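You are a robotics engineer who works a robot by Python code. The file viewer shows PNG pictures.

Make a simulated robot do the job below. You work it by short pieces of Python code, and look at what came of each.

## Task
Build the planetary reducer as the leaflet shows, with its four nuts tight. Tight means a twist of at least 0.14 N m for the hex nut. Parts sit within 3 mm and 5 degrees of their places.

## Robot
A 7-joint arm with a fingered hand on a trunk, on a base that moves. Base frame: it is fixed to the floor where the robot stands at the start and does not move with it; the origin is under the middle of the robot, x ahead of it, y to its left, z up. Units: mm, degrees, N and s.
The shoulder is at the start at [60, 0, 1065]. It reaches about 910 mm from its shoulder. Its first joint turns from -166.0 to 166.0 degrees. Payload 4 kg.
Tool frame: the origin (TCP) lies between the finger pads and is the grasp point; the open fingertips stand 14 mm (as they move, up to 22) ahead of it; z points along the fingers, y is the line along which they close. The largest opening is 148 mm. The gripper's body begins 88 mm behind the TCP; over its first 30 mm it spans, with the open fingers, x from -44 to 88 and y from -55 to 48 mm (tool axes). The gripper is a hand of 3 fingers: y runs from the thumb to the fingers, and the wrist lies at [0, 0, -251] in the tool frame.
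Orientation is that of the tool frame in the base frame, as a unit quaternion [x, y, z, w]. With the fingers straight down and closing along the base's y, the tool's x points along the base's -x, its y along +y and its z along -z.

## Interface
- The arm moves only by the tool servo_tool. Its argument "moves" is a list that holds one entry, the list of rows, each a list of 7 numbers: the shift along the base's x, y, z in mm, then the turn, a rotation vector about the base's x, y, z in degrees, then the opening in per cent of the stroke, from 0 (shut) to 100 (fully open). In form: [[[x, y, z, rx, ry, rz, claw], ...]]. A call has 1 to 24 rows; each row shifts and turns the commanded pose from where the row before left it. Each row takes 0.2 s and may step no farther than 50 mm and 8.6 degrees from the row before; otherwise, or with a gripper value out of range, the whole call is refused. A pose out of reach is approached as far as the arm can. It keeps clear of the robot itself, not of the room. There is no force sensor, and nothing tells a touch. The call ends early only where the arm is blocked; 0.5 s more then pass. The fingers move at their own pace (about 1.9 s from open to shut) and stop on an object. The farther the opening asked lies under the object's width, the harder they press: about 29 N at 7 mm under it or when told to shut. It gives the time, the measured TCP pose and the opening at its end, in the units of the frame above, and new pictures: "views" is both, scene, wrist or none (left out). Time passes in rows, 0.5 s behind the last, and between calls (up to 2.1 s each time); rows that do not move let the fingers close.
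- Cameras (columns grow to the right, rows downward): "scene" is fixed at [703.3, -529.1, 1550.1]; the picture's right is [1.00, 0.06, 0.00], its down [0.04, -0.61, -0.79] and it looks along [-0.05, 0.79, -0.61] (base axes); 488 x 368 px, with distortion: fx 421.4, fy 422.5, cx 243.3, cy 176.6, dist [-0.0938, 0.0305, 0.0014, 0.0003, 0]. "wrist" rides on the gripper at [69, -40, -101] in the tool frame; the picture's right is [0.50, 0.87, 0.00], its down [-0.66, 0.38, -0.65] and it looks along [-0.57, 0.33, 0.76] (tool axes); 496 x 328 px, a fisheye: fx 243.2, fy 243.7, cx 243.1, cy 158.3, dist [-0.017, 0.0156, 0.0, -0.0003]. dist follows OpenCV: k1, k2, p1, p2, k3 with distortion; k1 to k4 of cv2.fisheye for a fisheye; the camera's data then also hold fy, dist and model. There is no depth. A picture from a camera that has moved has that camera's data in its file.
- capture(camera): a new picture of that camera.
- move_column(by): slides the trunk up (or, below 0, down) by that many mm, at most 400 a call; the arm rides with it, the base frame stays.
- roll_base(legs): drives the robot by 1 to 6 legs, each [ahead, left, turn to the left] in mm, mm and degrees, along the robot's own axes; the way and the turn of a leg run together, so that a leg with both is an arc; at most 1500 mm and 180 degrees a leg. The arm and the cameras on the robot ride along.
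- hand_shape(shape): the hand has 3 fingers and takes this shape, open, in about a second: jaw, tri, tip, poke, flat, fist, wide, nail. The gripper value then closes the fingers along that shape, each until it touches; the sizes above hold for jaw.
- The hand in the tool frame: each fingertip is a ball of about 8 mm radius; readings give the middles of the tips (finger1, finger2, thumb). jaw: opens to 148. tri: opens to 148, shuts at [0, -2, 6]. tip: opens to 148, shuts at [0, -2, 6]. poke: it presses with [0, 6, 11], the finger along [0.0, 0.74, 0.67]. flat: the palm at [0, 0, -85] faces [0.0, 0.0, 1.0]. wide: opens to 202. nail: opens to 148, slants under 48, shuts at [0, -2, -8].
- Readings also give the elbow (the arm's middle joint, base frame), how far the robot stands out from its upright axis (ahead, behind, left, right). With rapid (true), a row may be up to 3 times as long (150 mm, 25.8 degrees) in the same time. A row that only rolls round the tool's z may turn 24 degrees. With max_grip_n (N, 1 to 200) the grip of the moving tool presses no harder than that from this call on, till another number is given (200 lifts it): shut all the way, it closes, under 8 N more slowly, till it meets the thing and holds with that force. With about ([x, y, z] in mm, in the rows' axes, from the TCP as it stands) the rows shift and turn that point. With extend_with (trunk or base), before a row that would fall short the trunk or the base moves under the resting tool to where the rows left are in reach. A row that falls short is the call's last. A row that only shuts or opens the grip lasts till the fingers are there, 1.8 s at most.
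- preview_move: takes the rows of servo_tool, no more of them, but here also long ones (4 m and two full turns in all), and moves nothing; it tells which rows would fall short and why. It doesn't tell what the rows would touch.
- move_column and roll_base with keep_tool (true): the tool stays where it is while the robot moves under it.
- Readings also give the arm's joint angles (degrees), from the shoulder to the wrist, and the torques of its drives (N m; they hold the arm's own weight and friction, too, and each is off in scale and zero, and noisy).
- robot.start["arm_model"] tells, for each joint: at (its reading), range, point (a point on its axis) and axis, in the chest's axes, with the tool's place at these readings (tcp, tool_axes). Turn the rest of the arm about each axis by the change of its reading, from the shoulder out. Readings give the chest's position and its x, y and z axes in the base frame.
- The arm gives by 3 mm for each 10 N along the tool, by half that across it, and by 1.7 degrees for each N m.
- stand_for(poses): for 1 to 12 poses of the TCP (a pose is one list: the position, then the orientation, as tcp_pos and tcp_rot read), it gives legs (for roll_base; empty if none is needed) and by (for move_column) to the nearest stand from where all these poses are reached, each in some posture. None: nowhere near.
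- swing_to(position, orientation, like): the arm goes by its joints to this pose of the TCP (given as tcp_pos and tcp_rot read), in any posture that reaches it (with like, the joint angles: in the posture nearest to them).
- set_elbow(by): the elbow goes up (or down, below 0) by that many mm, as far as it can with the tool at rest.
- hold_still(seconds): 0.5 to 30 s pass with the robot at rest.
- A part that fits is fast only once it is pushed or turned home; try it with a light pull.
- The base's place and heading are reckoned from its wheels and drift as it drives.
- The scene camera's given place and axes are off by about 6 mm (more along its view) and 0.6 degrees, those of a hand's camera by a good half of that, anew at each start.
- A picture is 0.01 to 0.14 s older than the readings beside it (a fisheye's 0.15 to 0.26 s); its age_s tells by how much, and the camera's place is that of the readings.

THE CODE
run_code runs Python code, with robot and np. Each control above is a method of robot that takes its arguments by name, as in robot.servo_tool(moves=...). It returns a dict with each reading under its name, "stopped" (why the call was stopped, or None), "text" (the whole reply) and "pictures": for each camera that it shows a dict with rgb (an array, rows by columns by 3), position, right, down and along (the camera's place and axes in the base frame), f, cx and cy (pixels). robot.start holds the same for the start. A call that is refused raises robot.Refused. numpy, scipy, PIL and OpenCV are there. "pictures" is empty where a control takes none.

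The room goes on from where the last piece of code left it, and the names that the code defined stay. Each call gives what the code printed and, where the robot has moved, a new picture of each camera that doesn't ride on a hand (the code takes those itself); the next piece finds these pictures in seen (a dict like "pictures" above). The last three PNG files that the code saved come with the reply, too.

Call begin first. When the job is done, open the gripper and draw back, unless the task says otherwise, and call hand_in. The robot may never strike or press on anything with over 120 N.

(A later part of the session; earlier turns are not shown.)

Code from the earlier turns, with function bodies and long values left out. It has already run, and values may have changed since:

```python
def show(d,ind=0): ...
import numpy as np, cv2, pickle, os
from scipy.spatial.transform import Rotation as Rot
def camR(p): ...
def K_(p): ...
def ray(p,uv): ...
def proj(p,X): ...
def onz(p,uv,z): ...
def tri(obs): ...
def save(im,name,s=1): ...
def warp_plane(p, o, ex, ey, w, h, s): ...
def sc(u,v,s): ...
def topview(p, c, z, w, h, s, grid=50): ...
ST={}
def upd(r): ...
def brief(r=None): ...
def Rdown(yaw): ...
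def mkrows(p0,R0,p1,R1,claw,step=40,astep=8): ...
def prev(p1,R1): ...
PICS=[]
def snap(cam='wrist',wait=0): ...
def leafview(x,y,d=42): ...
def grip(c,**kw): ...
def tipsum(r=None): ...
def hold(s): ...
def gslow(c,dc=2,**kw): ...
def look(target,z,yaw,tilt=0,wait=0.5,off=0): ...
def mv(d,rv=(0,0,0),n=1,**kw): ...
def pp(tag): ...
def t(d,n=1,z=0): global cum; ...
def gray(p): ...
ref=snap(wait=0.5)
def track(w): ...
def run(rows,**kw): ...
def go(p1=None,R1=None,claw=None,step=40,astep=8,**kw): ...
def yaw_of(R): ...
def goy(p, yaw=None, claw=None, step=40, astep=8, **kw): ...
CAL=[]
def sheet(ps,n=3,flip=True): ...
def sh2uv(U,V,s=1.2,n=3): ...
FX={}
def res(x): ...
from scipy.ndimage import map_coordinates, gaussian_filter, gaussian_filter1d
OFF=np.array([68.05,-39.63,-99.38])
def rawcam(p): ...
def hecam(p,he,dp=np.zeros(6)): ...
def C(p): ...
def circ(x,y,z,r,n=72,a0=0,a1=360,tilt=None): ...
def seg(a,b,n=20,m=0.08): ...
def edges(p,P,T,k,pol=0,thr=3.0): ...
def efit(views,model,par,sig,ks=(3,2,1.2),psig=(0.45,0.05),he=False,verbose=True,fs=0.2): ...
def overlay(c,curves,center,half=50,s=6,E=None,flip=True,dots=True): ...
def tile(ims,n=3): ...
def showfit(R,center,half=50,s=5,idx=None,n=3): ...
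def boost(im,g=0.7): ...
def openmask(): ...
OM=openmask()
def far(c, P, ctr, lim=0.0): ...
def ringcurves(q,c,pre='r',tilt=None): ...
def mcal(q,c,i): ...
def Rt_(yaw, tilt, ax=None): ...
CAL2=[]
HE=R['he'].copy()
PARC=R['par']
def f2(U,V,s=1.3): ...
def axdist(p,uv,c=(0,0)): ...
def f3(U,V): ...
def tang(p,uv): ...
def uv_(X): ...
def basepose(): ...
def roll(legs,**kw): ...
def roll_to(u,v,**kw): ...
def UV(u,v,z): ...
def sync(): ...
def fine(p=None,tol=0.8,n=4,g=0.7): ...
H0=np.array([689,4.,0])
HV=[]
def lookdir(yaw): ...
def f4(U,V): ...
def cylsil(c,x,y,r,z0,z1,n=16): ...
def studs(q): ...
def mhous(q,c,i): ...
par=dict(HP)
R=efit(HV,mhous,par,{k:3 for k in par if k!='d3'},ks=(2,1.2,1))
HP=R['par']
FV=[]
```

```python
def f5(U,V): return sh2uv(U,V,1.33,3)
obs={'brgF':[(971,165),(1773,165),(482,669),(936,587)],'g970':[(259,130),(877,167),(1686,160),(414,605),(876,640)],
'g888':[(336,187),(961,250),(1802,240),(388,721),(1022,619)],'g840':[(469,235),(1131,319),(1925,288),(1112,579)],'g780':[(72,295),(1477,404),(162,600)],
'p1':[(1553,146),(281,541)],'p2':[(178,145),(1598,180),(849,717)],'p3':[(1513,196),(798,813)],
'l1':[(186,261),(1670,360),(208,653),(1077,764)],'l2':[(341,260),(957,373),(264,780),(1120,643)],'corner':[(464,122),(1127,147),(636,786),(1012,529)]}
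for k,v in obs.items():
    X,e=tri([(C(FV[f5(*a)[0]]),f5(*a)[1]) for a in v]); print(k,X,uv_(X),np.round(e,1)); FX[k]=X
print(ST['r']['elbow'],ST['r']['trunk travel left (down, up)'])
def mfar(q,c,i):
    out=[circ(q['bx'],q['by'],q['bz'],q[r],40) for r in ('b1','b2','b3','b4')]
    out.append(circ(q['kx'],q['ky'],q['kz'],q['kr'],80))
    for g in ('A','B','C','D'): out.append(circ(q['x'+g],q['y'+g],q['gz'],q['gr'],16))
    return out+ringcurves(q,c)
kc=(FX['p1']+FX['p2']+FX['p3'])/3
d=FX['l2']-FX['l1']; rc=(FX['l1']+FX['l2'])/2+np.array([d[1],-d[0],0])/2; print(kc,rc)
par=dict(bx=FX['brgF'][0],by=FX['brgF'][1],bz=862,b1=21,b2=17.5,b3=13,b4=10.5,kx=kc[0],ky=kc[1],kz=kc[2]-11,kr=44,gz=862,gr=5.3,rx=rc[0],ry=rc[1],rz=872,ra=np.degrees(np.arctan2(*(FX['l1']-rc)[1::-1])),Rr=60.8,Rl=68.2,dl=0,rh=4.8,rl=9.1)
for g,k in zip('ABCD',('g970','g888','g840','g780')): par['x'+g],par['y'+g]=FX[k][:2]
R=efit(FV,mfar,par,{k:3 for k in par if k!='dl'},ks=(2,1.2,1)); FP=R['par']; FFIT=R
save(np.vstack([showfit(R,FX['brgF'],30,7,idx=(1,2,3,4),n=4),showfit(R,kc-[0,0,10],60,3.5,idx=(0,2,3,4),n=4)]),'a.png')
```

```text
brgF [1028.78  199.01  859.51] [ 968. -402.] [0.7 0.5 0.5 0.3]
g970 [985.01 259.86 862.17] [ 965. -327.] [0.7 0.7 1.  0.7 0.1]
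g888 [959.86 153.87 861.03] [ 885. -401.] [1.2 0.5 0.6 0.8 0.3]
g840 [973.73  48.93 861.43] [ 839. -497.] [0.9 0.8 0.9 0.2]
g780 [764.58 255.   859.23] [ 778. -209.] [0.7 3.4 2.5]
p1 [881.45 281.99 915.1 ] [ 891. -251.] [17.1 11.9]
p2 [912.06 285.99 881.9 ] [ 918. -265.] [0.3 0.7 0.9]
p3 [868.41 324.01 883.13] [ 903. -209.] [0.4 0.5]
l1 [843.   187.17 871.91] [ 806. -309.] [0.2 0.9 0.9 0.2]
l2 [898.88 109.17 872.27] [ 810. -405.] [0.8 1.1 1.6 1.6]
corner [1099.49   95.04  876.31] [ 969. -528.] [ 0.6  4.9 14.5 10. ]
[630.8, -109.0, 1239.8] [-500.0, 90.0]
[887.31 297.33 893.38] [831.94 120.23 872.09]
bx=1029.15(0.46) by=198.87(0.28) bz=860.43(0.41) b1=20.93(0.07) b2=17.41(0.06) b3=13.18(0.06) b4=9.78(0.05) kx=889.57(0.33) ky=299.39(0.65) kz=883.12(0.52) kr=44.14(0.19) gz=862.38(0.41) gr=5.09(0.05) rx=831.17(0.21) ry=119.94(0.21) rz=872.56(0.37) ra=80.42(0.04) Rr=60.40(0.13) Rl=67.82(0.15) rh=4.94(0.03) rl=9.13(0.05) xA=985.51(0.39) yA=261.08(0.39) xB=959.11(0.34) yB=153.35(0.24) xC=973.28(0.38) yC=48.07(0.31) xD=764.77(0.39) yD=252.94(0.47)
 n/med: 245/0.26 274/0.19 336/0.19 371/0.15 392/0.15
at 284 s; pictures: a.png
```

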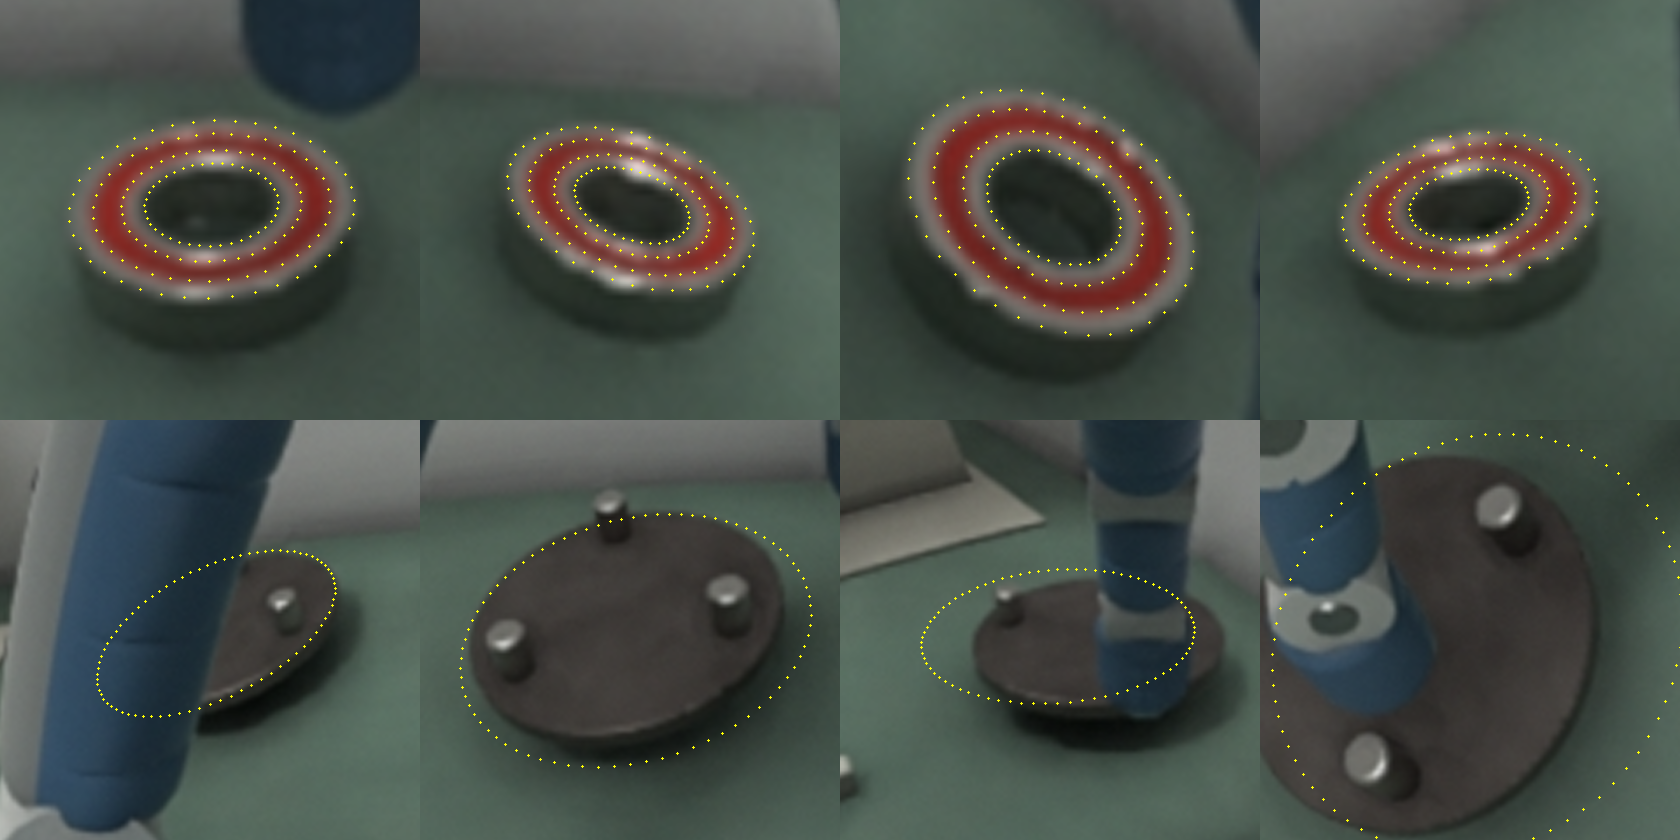

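```python
p1_=onz(C(FV[2]),f5(1553,146)[1],882.5); kc=(p1_+FX['p2']+FX['p3'])/3; print(p1_,kc)
def carrcurves(q,c,pre='k',tilt=None):
    x,y,z,a=q[pre+'x'],q[pre+'y'],q[pre+'z'],q[pre+'a']
    out=[circ(0,0,0,q['kr'],90)]
    for k in range(3):
        b=np.radians(a+120*k); out.append(circ(q['Rp']*np.cos(b),q['Rp']*np.sin(b),q['hp'],q['rp'],16))
    Rr=Rot.from_rotvec(np.radians([tilt[0],tilt[1],0])) if tilt is not None else Rot.identity()
    return [(Rr.apply(P)+[x,y,z],Rr.apply(T)) for P,T in out]
par=dict(kx=kc[0],ky=kc[1],kz=872,ka=np.degrees(np.arctan2(*(FX['p2']-kc)[1::-1])),kr=44,Rp=33,hp=10.5,rp=4)
R=efit(FFIT['cams'],lambda q,c,i:carrcurves(q,c),par,{k:3 for k in par},ks=(3,2,1.2),psig=None); KF=R['par']
im1=showfit(R,kc-[0,0,10],60,3.5,idx=(0,2,3,4),n=4)
par=dict(kx=444.6,ky=335,kz=869,ka=90,kr=44,Rp=33,hp=10.5,rp=4)
R=efit([CAL[0],CAL[5],CAL[7],CAL[8],CAL2[1],CAL2[2],PICS[ref['id']]],lambda q,c,i:carrcurves(q,c),par,{k:3 for k in par},ks=(3,2,1.2),psig=(0.5,0.05)); KN=R['par']
im2=showfit(R,[444,335,865],60,3.5,idx=(0,1,4,6),n=4)
save(np.vstack([im1,im2]),'a.png')
for i,u in [(1,(900,141)),(1,(1050,141)),(2,(1600,138)),(2,(1750,140)),(3,(450,600)),(4,(850,600))]:
    print(uv_(onz(FFIT['cams'][i],f5(*u)[1],850)))
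def mb(q,c,i): return [circ(q['bx'],q['by'],q['bz'],q[r],40) for r in ('b1','b2','b3','b4')]
vs=[p for p in PICS if np.linalg.norm(p['tcp']-[401.5,419.4,941.7])<1 or np.linalg.norm(p['tcp']-[397.6,552.9,956.3])<1]+[CAL[5],CAL[8]]
par=dict(bx=406.3,by=446,bz=859.1,b1=20.9,b2=17.4,b3=13.2,b4=9.8)
R=efit(vs,mb,par,{k:3 for k in par},ks=(2,1.2,1)); save(showfit(R,[406,446,859],35,6,n=4),'b.png')
```

```text
[922.19 342.24 882.5 ] [900.89 317.41 882.51]
kx=900.38(0.06) ky=317.24(0.09) kz=870.74(0.10) ka=-70.81(0.15) kr=43.95(0.05) Rp=33.03(0.08) hp=13.38(0.10) rp=4.95(0.06)
 n/med: 48/0.25 29/0.27 133/0.20 62/0.25 88/0.37
kx=444.57(0.22) ky=335.36(0.39) kz=868.67(0.45) ka=90.19(0.10) kr=44.06(0.09) Rp=33.33(0.09) hp=12.38(0.09) rp=4.10(0.04)
 n/med: 125/0.16 120/0.20 100/0.13 129/0.18 104/0.25 125/0.14 132/0.19
[1018. -333.]
[1018. -472.]
[1015. -249.]
[1018. -393.]
[1012. -325.]
[1038. -359.]
bx=406.49(0.28) by=445.62(0.31) bz=859.32(0.45) b1=20.91(0.07) b2=17.96(0.06) b3=13.13(0.06) b4=9.98(0.07)
 n/med: 160/0.15 94/0.34 139/0.11 125/0.26
at 284 s; pictures: a.png, b.png
```

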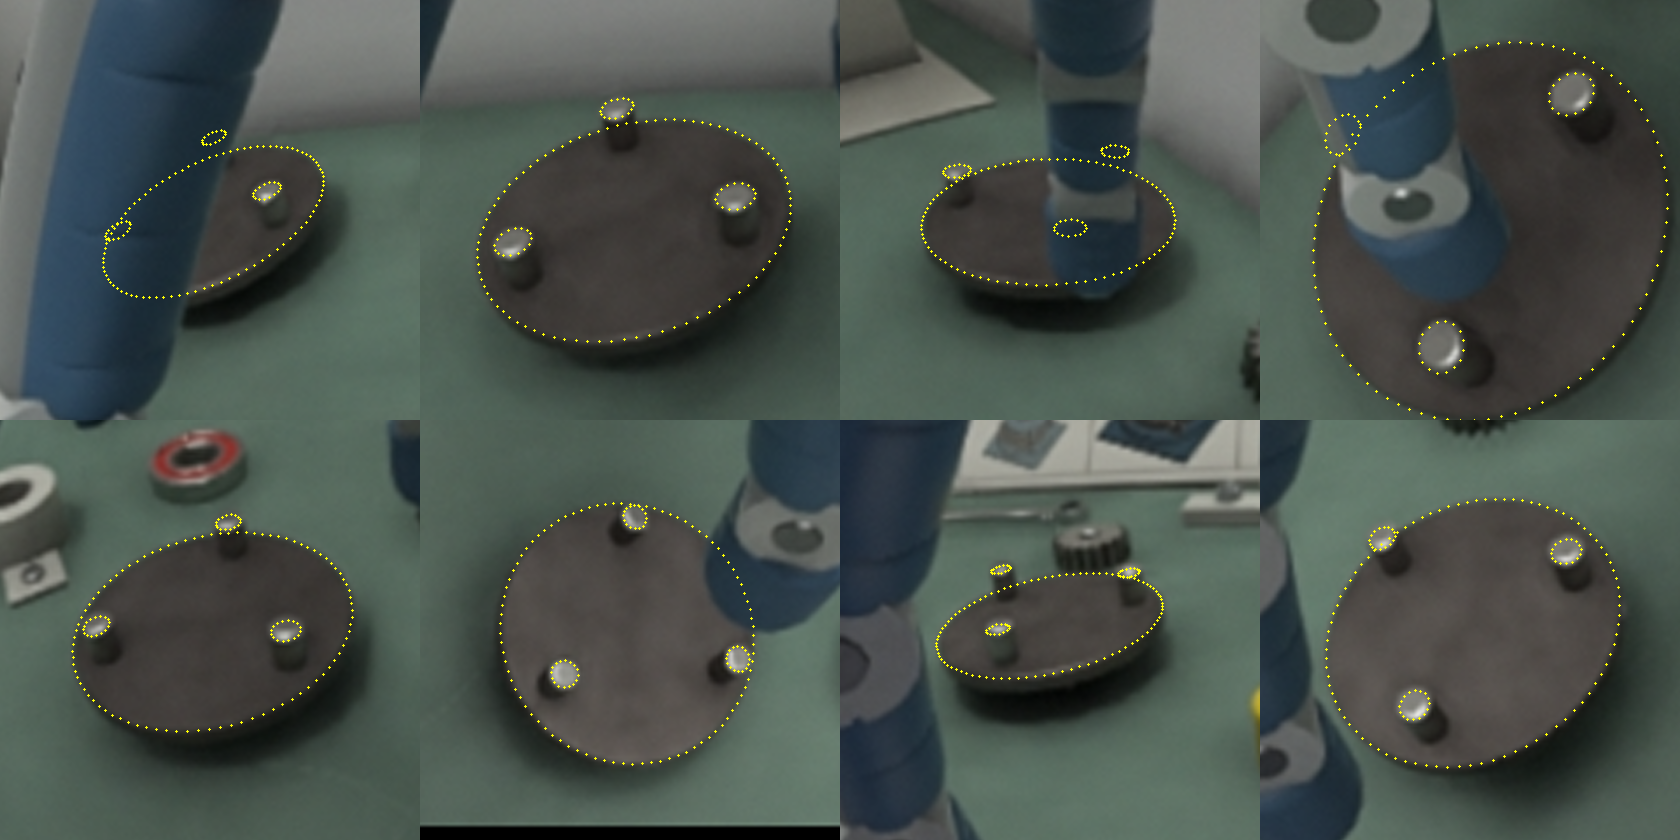

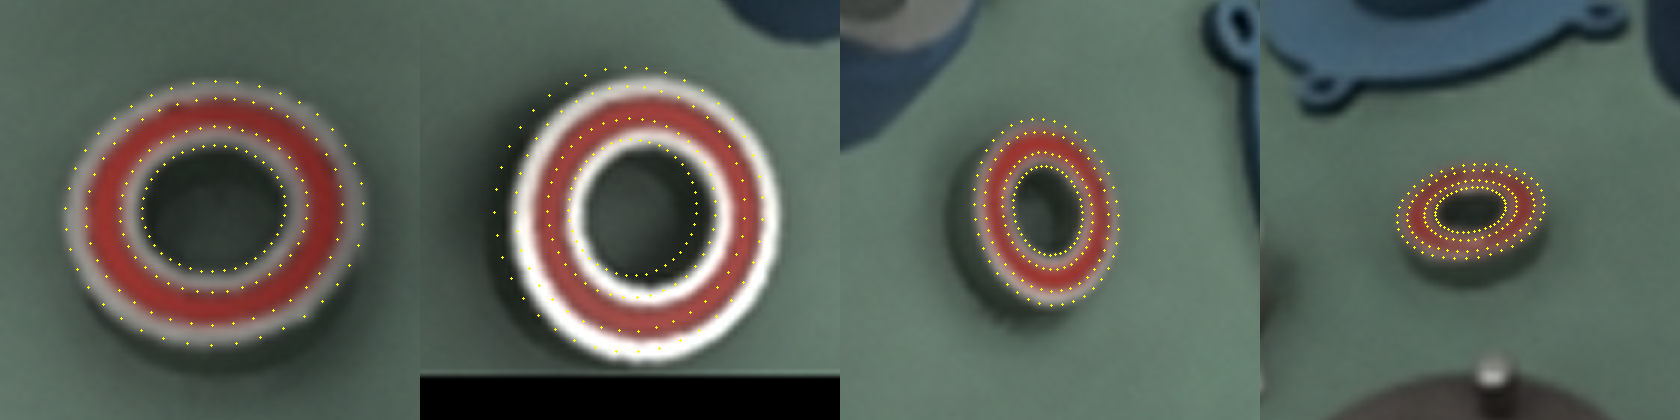

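```python
goy(UV(620,-300,1150),3.5); brief(); print(ST['r']['elbow'])
r=upd(robot.swing_to(position=[float(x) for x in ST['cp']],orientation=[float(x) for x in Rdown(3.5).as_quat()],like=[55,0,0,95,0,85,-65])); brief(); print(r['elbow'])
ST['cR']=Rdown(3.5)
im=overlay(C(CAL2[1]),[],[444,335,858],40,10); save(boost(im,0.45),'b.png')
```

```text
t 285.2 p [685.3, 91.1, 1149.9] q [-0.035, 0.999, -0.001, 0.006] w 147.1 J [-60.4, -42.2, -73.2, 92.6, -41.4, 99.0, -26.9] stop None
[536.7, -188.5, 1320.3]
t 288.5 p [683.0, 92.6, 1150.9] q [-0.033, 0.999, -0.001, -0.001] w 147.1 J [53.8, 3.6, -1.4, 92.3, 0.2, 84.2, -66.5] stop None
[392.5, -54.1, 1397.5]
at 288 s; pictures: scene, b.png
```

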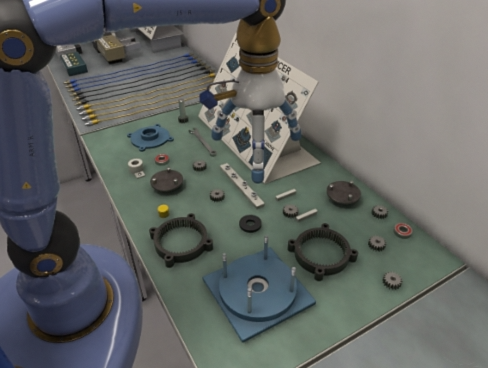

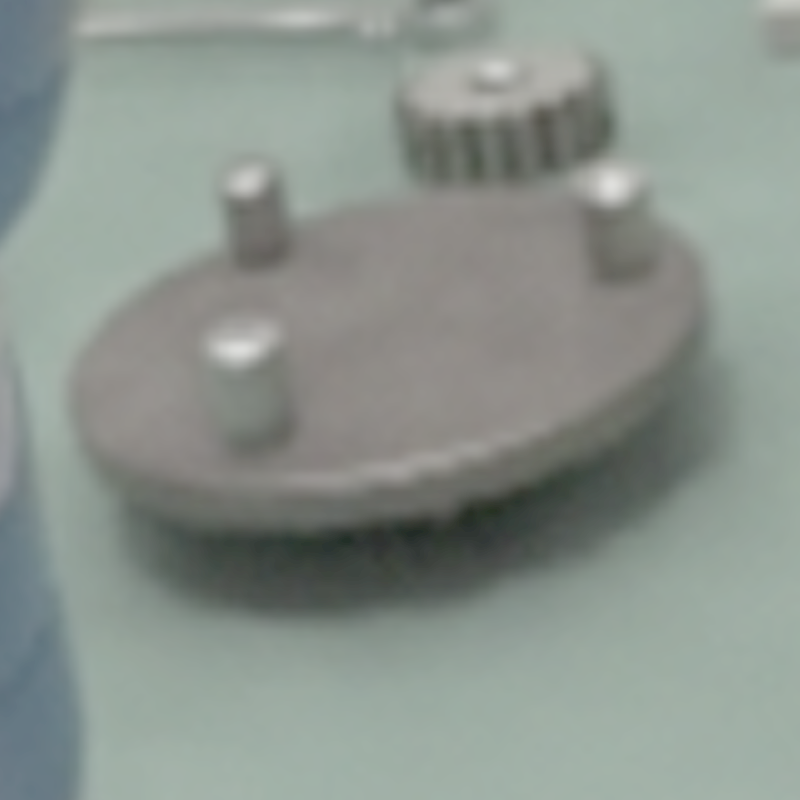

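```python
Rr=Rt_(-21.5,40)
print(prev(UV(674,-114,930),Rr))
goy(UV(650,-150,1080),-21.5)
go(UV(668,-112,1000),Rr)
go(UV(668,-112,930),Rr,step=20); w=snap(wait=0.5); brief()
go(UV(650,-150,1060),Rr); go(None,Rdown(-21.5))
save(np.hstack([boost(overlay(C(w),[],[900,317,860],40,8),0.5),cv2.resize(w['rgb'][::-1,::-1],(968,640))]),'a.png')
```

```text
every row is in reach
fingertips at the last pose, as now bent (base frame): [[587.0, 343.0, 898.0], [690.0, 286.0, 977.0], [608.0, 202.0, 898.0]]
t 293.0 p [618.6, 273.9, 931.0] q [0.177, 0.924, 0.111, 0.321] w 147.1 J [13.7, 19.1, 2.2, 126.8, -72.4, 37.3, 63.7] stop None
  off by [-3.22 -2.78  1.6 ]
at 296 s; pictures: scene, a.png
```

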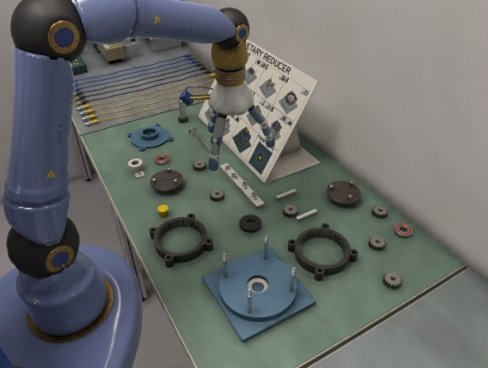

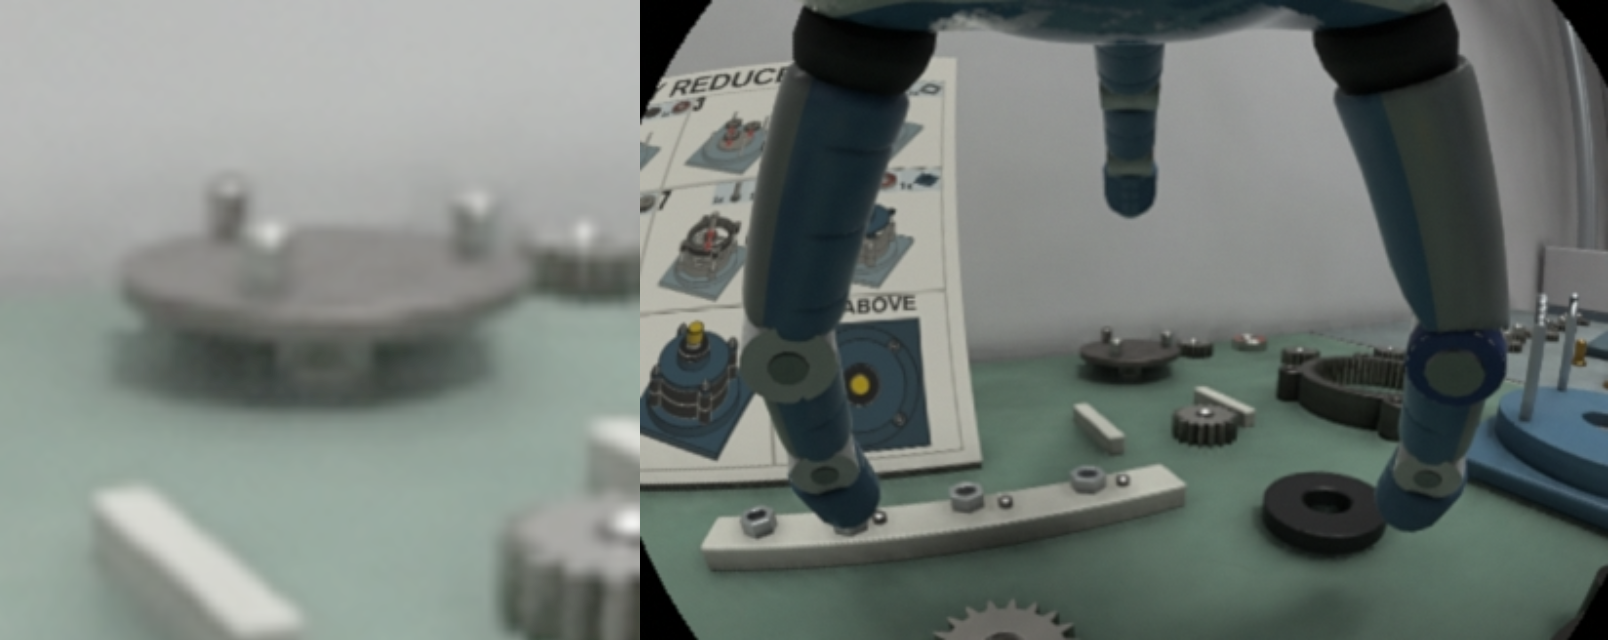

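```python
Rs=Rot.from_rotvec([-np.radians(33),0,0])*Rdown(-90); ps=np.array([700,-200,1230.])
print(Rs.apply([0,0,1]),prev(ps,Rs))
goy((690,-100,1200),-90); go(ps,Rs); brief()
HS={}; ims=[]
for c in (100,82,60,30,17,9):
    gslow(c,5); hold(0.8); s_=snap('scene'); w=snap(); HS[c]=(s_,w)
    ims.append(warp_plane(s_,ST['p']+ST['R'].apply([0,0,-50]),ST['R'].apply([0,1,0]),ST['R'].apply([0,0,1]),220,170,3)); print(c,tipsum())
save(tile(ims),'a.png'); save(sheet([HS[c][1] for c in HS]),'b.png',1.33)
```

```text
[ 0.   -0.54 -0.84] every row is in reach
fingertips at the last pose, as now bent (base frame): [[742.0, -144.0, 1185.0], [742.0, -263.0, 1263.0], [619.0, -204.0, 1225.0]]
t 300.3 p [699.5, -202.0, 1230.1] q [0.678, 0.678, -0.201, 0.202] w 147.1 J [50.1, -0.7, -28.8, 90.3, -33.4, 92.1, 2.7] stop None
100 w 147.1 r [82.6 82.1 82.7] z [5.5 6.7 6.6]
82 w 119.2 r [67.5 68.2 69. ] z [6.5 6.  5.5]
60 w 87.6 r [52.  52.1 51.6] z [6.  6.1 6.2]
30 w 44.4 r [30.8 30.1 30.1] z [6.2 6.4 5.4]
17 w 26.1 r [20.  21.  20.4] z [5.4 6.1 5.6]
9 w 12.8 r [14.8 14.9 14.5] z [5.5 6.1 6.3]
at 316 s; pictures: scene, a.png, b.png
```

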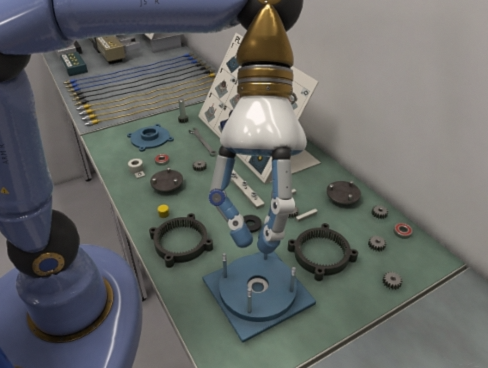

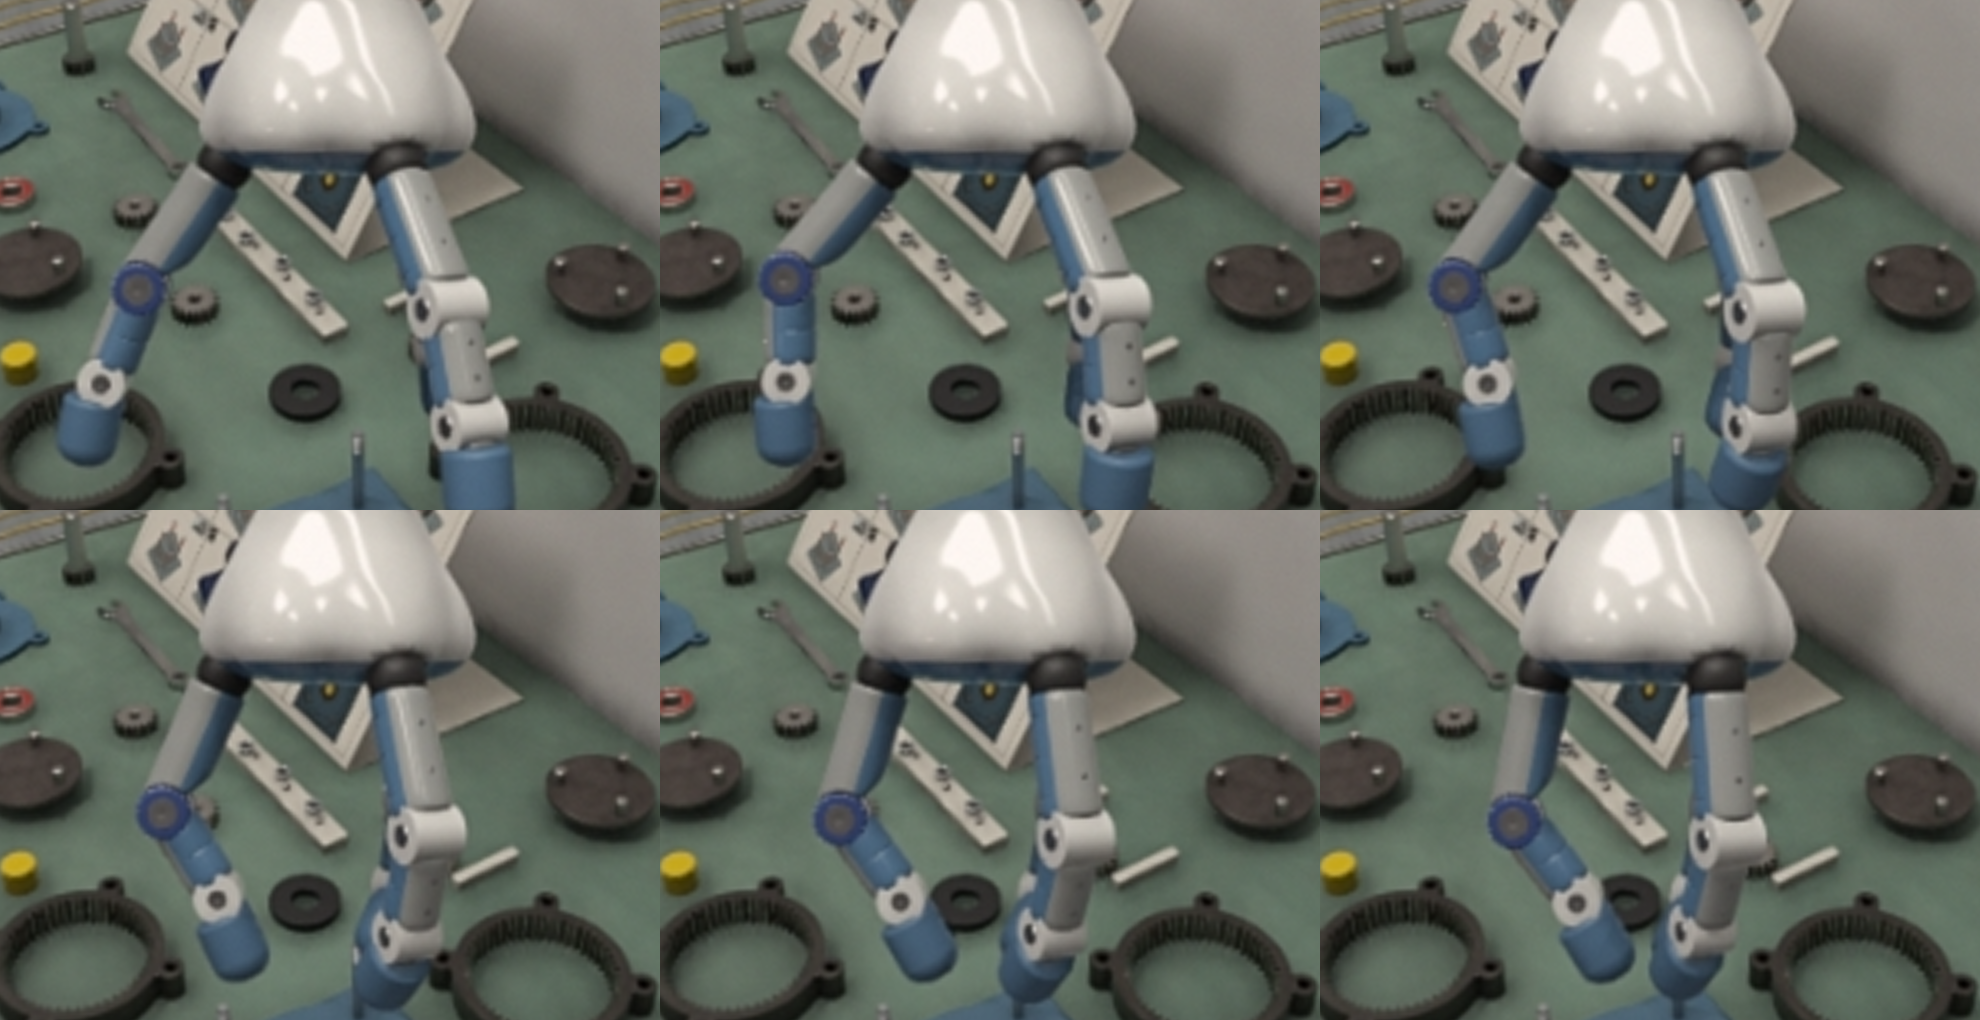

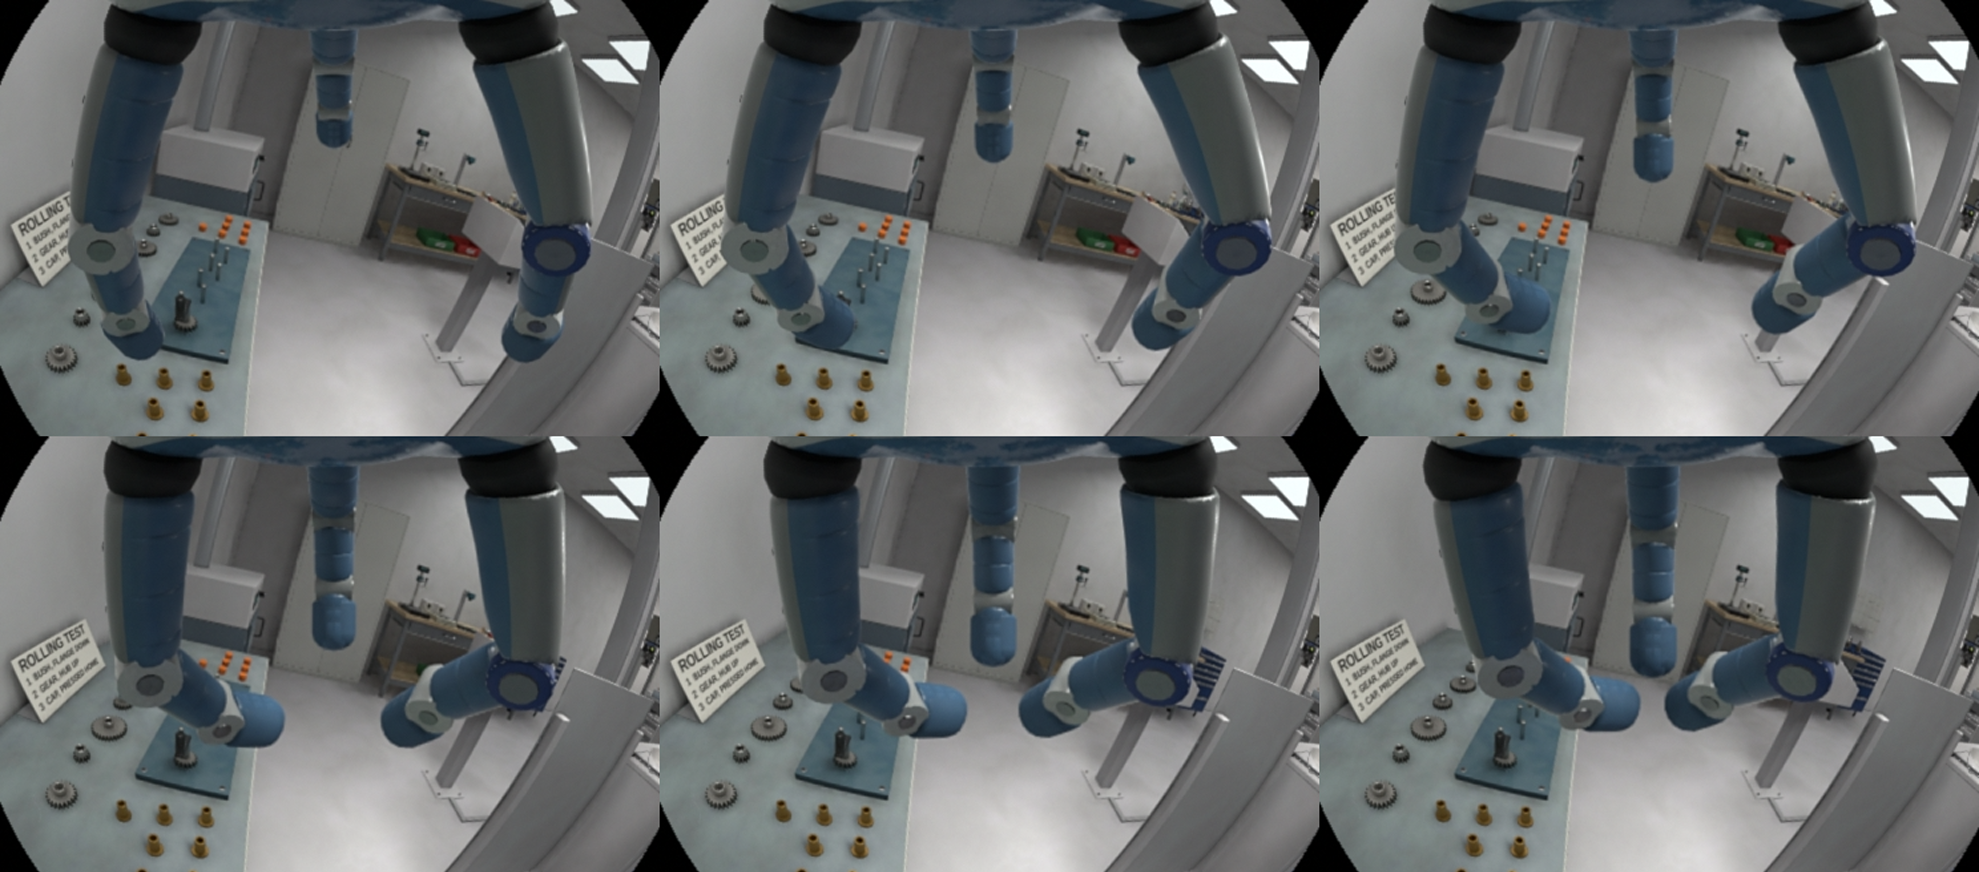

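```python
ims=[]; ws=[]
for sh in ('tri','tip'):
    upd(robot.hand_shape(shape=sh)); ST['claw']=100
    for c in (60,30,9):
        gslow(c,6); hold(0.8); s_=snap('scene'); w=snap(); HS[(sh,c)]=(s_,w); ws.append(w)
        ims.append(warp_plane(s_,ST['p']+ST['R'].apply([0,0,-50]),ST['R'].apply([0,1,0]),ST['R'].apply([0,0,1]),220,170,3)); print(sh,c,tipsum())
save(tile(ims),'a.png'); save(sheet(ws),'b.png',1.33)
def mtab(q,c,i):
    P,T=circ(PARC['cx'],PARC['cy'],q['t1'],PARC['cr'],40); out=[(P,T,0,~far(c,P,(PARC['cx'],PARC['cy']),-0.6))]
    for k in range(4):
        b=PARC['ra']+90*k; P,T=circ(PARC['rx'],PARC['ry'],q['t2'],PARC['Rr'],30,b+20,b+70); out.append((P,T,0,~far(c,P,(PARC['rx'],PARC['ry']),-0.5)))
    P,T=circ(PARC['sx'],PARC['sy'],q['t3'],PARC['sr'],40); out.append((P,T,0,~far(c,P,(PARC['sx'],PARC['sy']),-0.6)))
    return out
R=efit([CAL[0],CAL[3],CAL[4],CAL[6],CAL2[1]],mtab,dict(t1=850,t2=850,t3=850),dict(t1=3,t2=3,t3=3),ks=(2,1.2),psig=None)
RCT=Rot.from_matrix([p['Rt'].inv().as_matrix()@camR(p) for p in PICS if p['model']=='fisheye']).mean()
CT=OFF+RCT.apply(HE[:3]); RCT=RCT*Rot.from_rotvec(np.radians(HE[3:])); print(CT,RCT.as_matrix().T)
```

```text
tri 60 w 89.1 r [51.5 51.6 51.9] z [6.  6.  6.6]
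tri 30 w 43.7 r [29.8 29.6 30.2] z [6.1 6.1 5.6]
tri 9 w 13.4 r [13.5 14.3 14.5] z [5.7 5.  5.8]
tip 60 w 87.9 r [52.1 51.  52.1] z [5.6 5.9 5.8]
tip 30 w 44.7 r [29.9 29.9 29.6] z [5.8 6.1 5.9]
tip 9 w 13.4 r [13.7 14.3 15.1] z [5.1 6.3 5.9]
t1=847.89(0.16) t2=848.20(0.10) t3=851.96(0.19)
 n/med: 46/0.20 57/0.20 54/0.34 39/0.77 57/0.45
[ 65.91 -38.92 -97.99] [[ 0.5   0.87  0.  ]
 [-0.66  0.38 -0.65]
 [-0.56  0.32  0.76]]
at 339 s; pictures: scene, a.png, b.png
```

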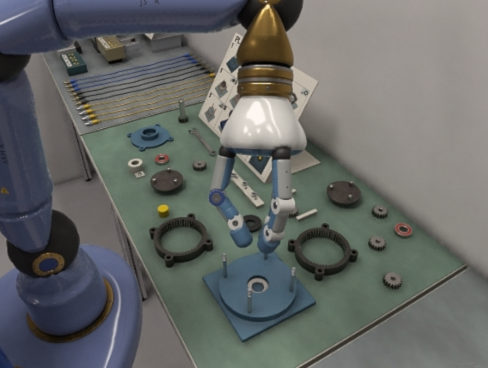

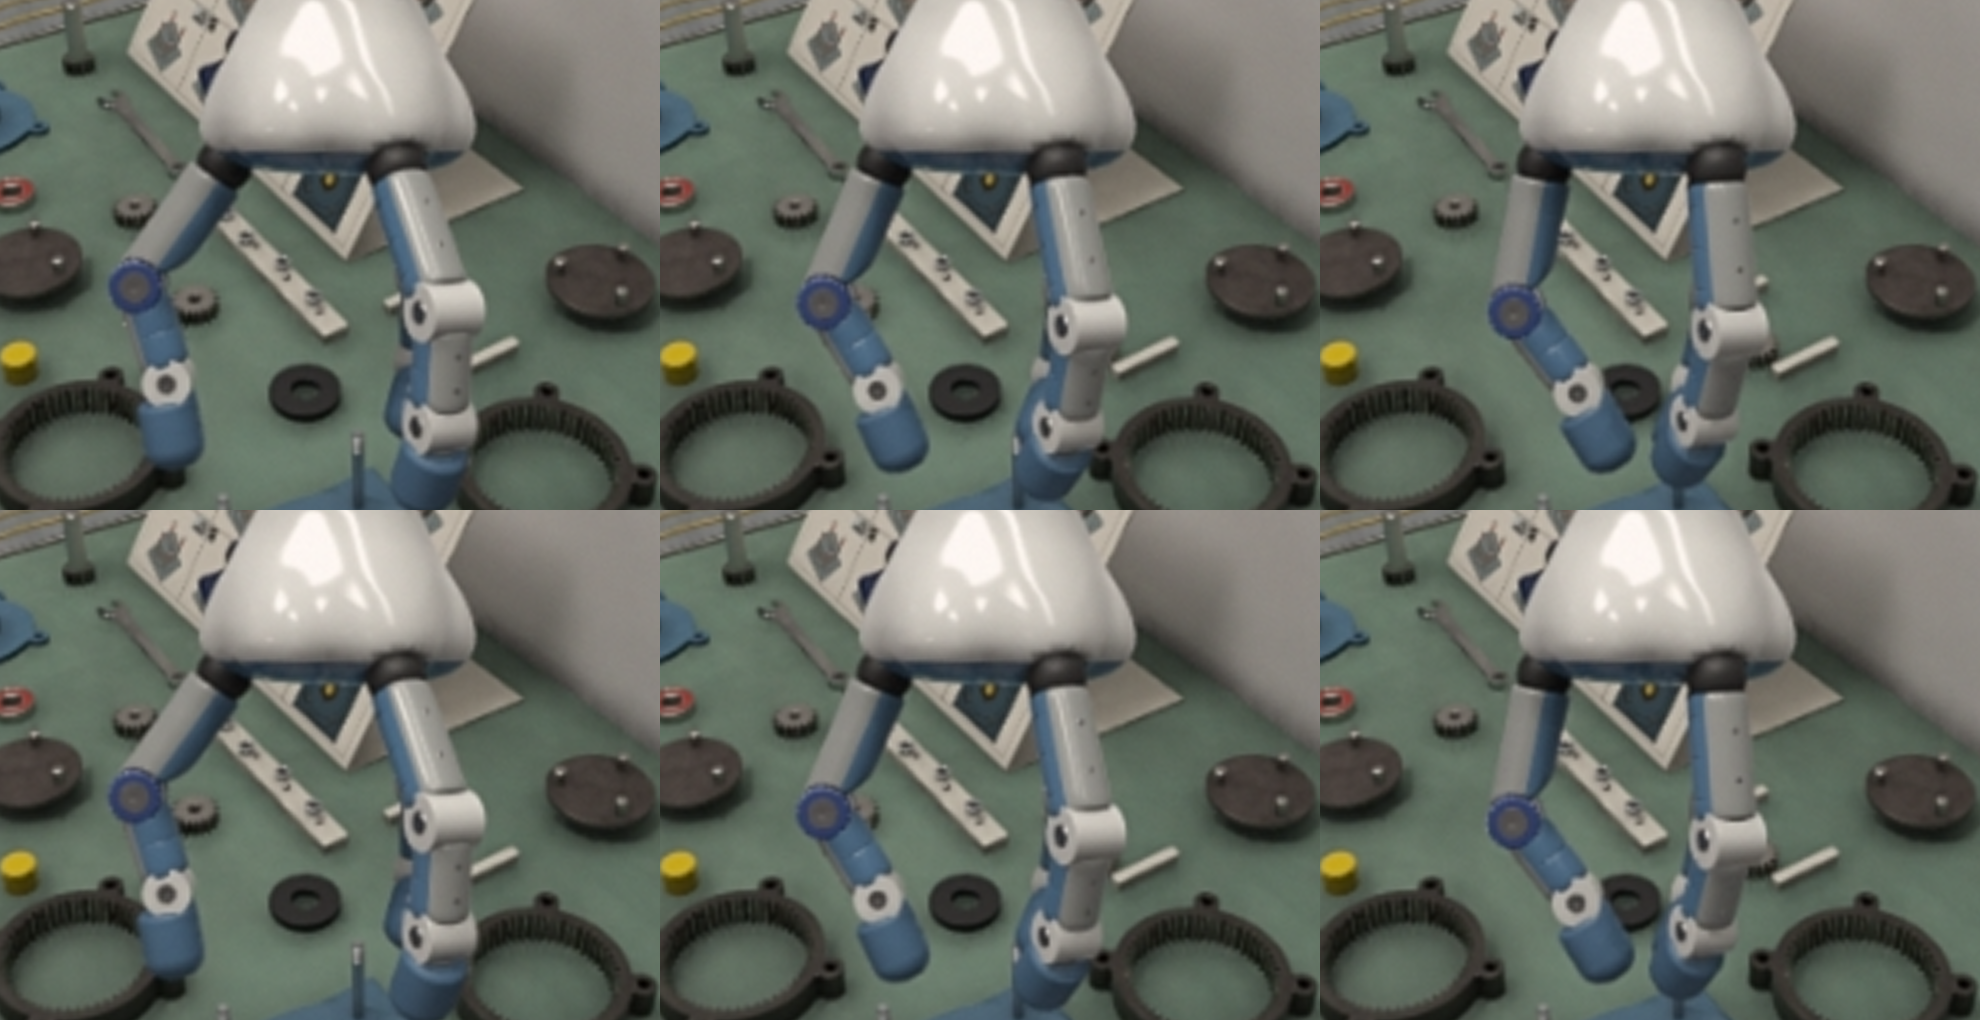

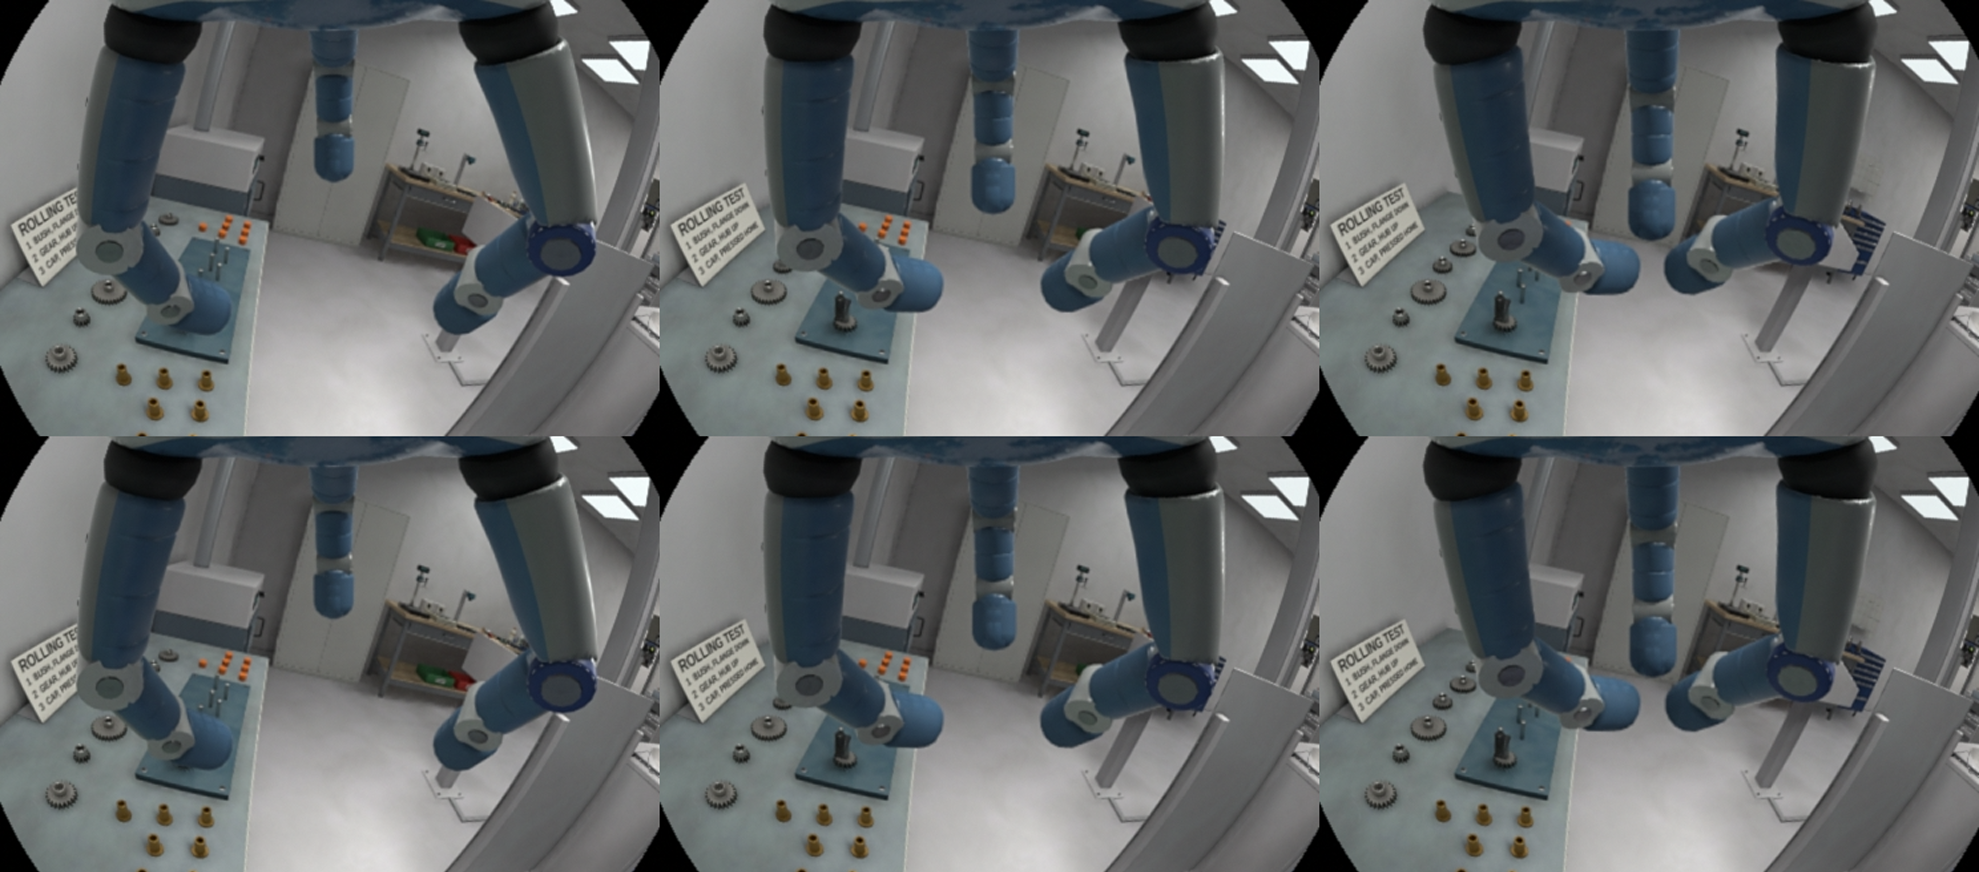

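```python
lib4=r'''
FR=np.array([8,15,21,31,53,70,82.]); FK=np.array([[43,-36],[47,-37],[51,-38],[57,-40],[66,-46],[70,-48],[65,-45]]); FD=np.array([[21,-9],[26,-10],[31,-10],[39,-11],[56,-13],[69,-14],[78,-13]])
FAZ=np.radians([30,150,270])
def finger_pts(rs,n=8):
    out=[]
    for r,a in zip(rs,FAZ):
        K=[np.interp(r,FR,FK[:,j]) for j in (0,1)]; D=[np.interp(r,FR,FD[:,j]) for j in (0,1)]
        ch=np.array([[36,-86],K,D,[r,5]],float); P=[]
        for i in range(3):
            for t in np.linspace(0,1,n): P.append(ch[i]*(1-t)+ch[i+1]*t)
        P=np.array(P); out.append(np.stack([P[:,0]*np.cos(a),P[:,0]*np.sin(a),P[:,1]],1))
    return np.array(out)
def toolcam():
    R=RCT.as_matrix(); p=PICS[1]
    return dict(position=CT,right=R[:,0],down=R[:,1],along=R[:,2],f=243.2,fy=243.7,cx=243.1,cy=158.3,dist=np.array([-0.017,0.0156,0,-0.0003]),model='fisheye',cal=True)
def fmask(tips,rad=11.5):
    t=np.array(tips); P=finger_pts(np.hypot(t[:,0],t[:,1]),14).reshape(-1,3); c=toolcam()
    m=np.zeros((328,496),np.uint8); uv=proj(c,P); d=np.linalg.norm(P-CT,axis=1)
    for a,dd in zip(uv,d): cv2.circle(m,(int(round(a[0])),int(round(a[1]))),int(243*rad/dd*1.03+1),1,-1)
    m[298:]=1; return m>0
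def wsnap(wait=0.5):
    w=snap(wait=wait); w['mask']=fmask(w['tips']); return w
def toolpose(c):
    R=Rot.from_matrix(camR(c))*RCT.inv(); return np.array(c['position'])-R.apply(CT),R
def intool(c,X):
    p,R=toolpose(c); return R.inv().apply(np.array(X)-p)
def astool(w):
    c=toolcam(); c['rgb']=w['rgb']; c['mask']=w.get('mask'); return c
def tiltc(curves,o,tilt):
    R=Rot.from_rotvec(np.radians([tilt[0],tilt[1],0]))
    return [(R.apply(cv[0])+o,R.apply(cv[1]))+tuple(cv[2:]) for cv in curves]
def mbrg(q,c,i):
    return tiltc([circ(0,0,0,r,48) for r in (q.get('b1',20.9),q.get('b2',17.6),q.get('b3',13.15),q.get('b4',9.9))],[q['x'],q['y'],q['z']],(q.get('tx',0),q.get('ty',0)))
def grid_init(views,model,par,names=('x','y'),rng=6,st=1.0):
    import itertools
    best=None; cams=[C(v) for v in views]; G=[]
    for c in cams:
        im=c['rgb'].astype(np.float32); gx=gaussian_filter(im,(0.8,0.8,0),order=(0,1,0)); gy=gaussian_filter(im,(0.8,0.8,0),order=(1,0,0))
        if c.get('mask') is not None: gx[c['mask']]=0; gy[c['mask']]=0
        G.append((gx,gy))
    rng=np.broadcast_to(rng,len(names)); st=np.broadcast_to(st,len(names))
    for d in itertools.product(*[np.arange(-r,r+1e-6,s) for r,s in zip(rng,st)]):
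        q=dict(par)
        for n,e in zip(names,d): q[n]=par[n]+e
        sc=0
        for i,(c,(gx,gy)) in enumerate(zip(cams,G)):
            cv=model(q,c,i); P=np.concatenate([a[0] if len(a)<4 or a[3] is None else a[0][a[3]] for a in cv]); T=np.concatenate([a[1] if len(a)<4 or a[3] is None else a[1][a[3]] for a in cv])
            uv=proj(c,P); t=proj(c,P+0.1*T)-uv; t/=np.linalg.norm(t,axis=1)[:,None]; u=uv.astype(np.float32)[None]
            a=cv2.remap(gx,u[...,0],u[...,1],cv2.INTER_LINEAR)[0]; b=cv2.remap(gy,u[...,0],u[...,1],cv2.INTER_LINEAR)[0]
            sc+=np.sqrt(np.linalg.norm(-a*t[:,1:2]+b*t[:,0:1],axis=1)).sum()
        if best is None or sc>best[0]: best=(sc,q)
    return best[1]
def torq(): return np.array(ST['r']['joint torques'])
'''
open('/workdir/lib4.py','w').write(lib4); exec(lib4)
upd(robot.hand_shape(shape='tri')); ST['claw']=100
go((690,-100,1200),Rdown(-90)); ST['yaw']=-90
goy(UV(560,-200,1080),3.9)
BL=np.array([406.4-10.8,445.7+3.6,859.3])
goy([BL[0],BL[1],1000],3.9); gslow(42,6)
goy([BL[0],BL[1],905],3.9,step=25); print(fine()); w=wsnap(); brief()
par=grid_init([w],mbrg,dict(x=BL[0],y=BL[1],z=859.5),rng=8)
R=efit([w],mbrg,par,dict(x=5,y=5,z=3),psig=None,ks=(2,1.2,1))
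im=w['rgb'].copy(); im[w['mask']]=im[w['mask']]//2+80
save(np.hstack([cv2.resize(im[::-1,::-1],(992,656)),showfit(R,BL,41,8,n=1)]),'a.png')
```

```text
off by [ 1.1  3.1 -2.6]
[-0.4  0.1 -0.1]
t 356.5 p [396.0, 449.2, 905.1] q [-0.036, 0.999, -0.001, 0.0] w 61.5 J [2.3, 40.0, 6.4, 82.9, -4.8, 57.5, -6.5] stop None
x=394.77(0.13) y=447.68(0.10) z=860.42(0.29)
 n/med: 171/0.33
at 357 s; pictures: scene, a.png
```

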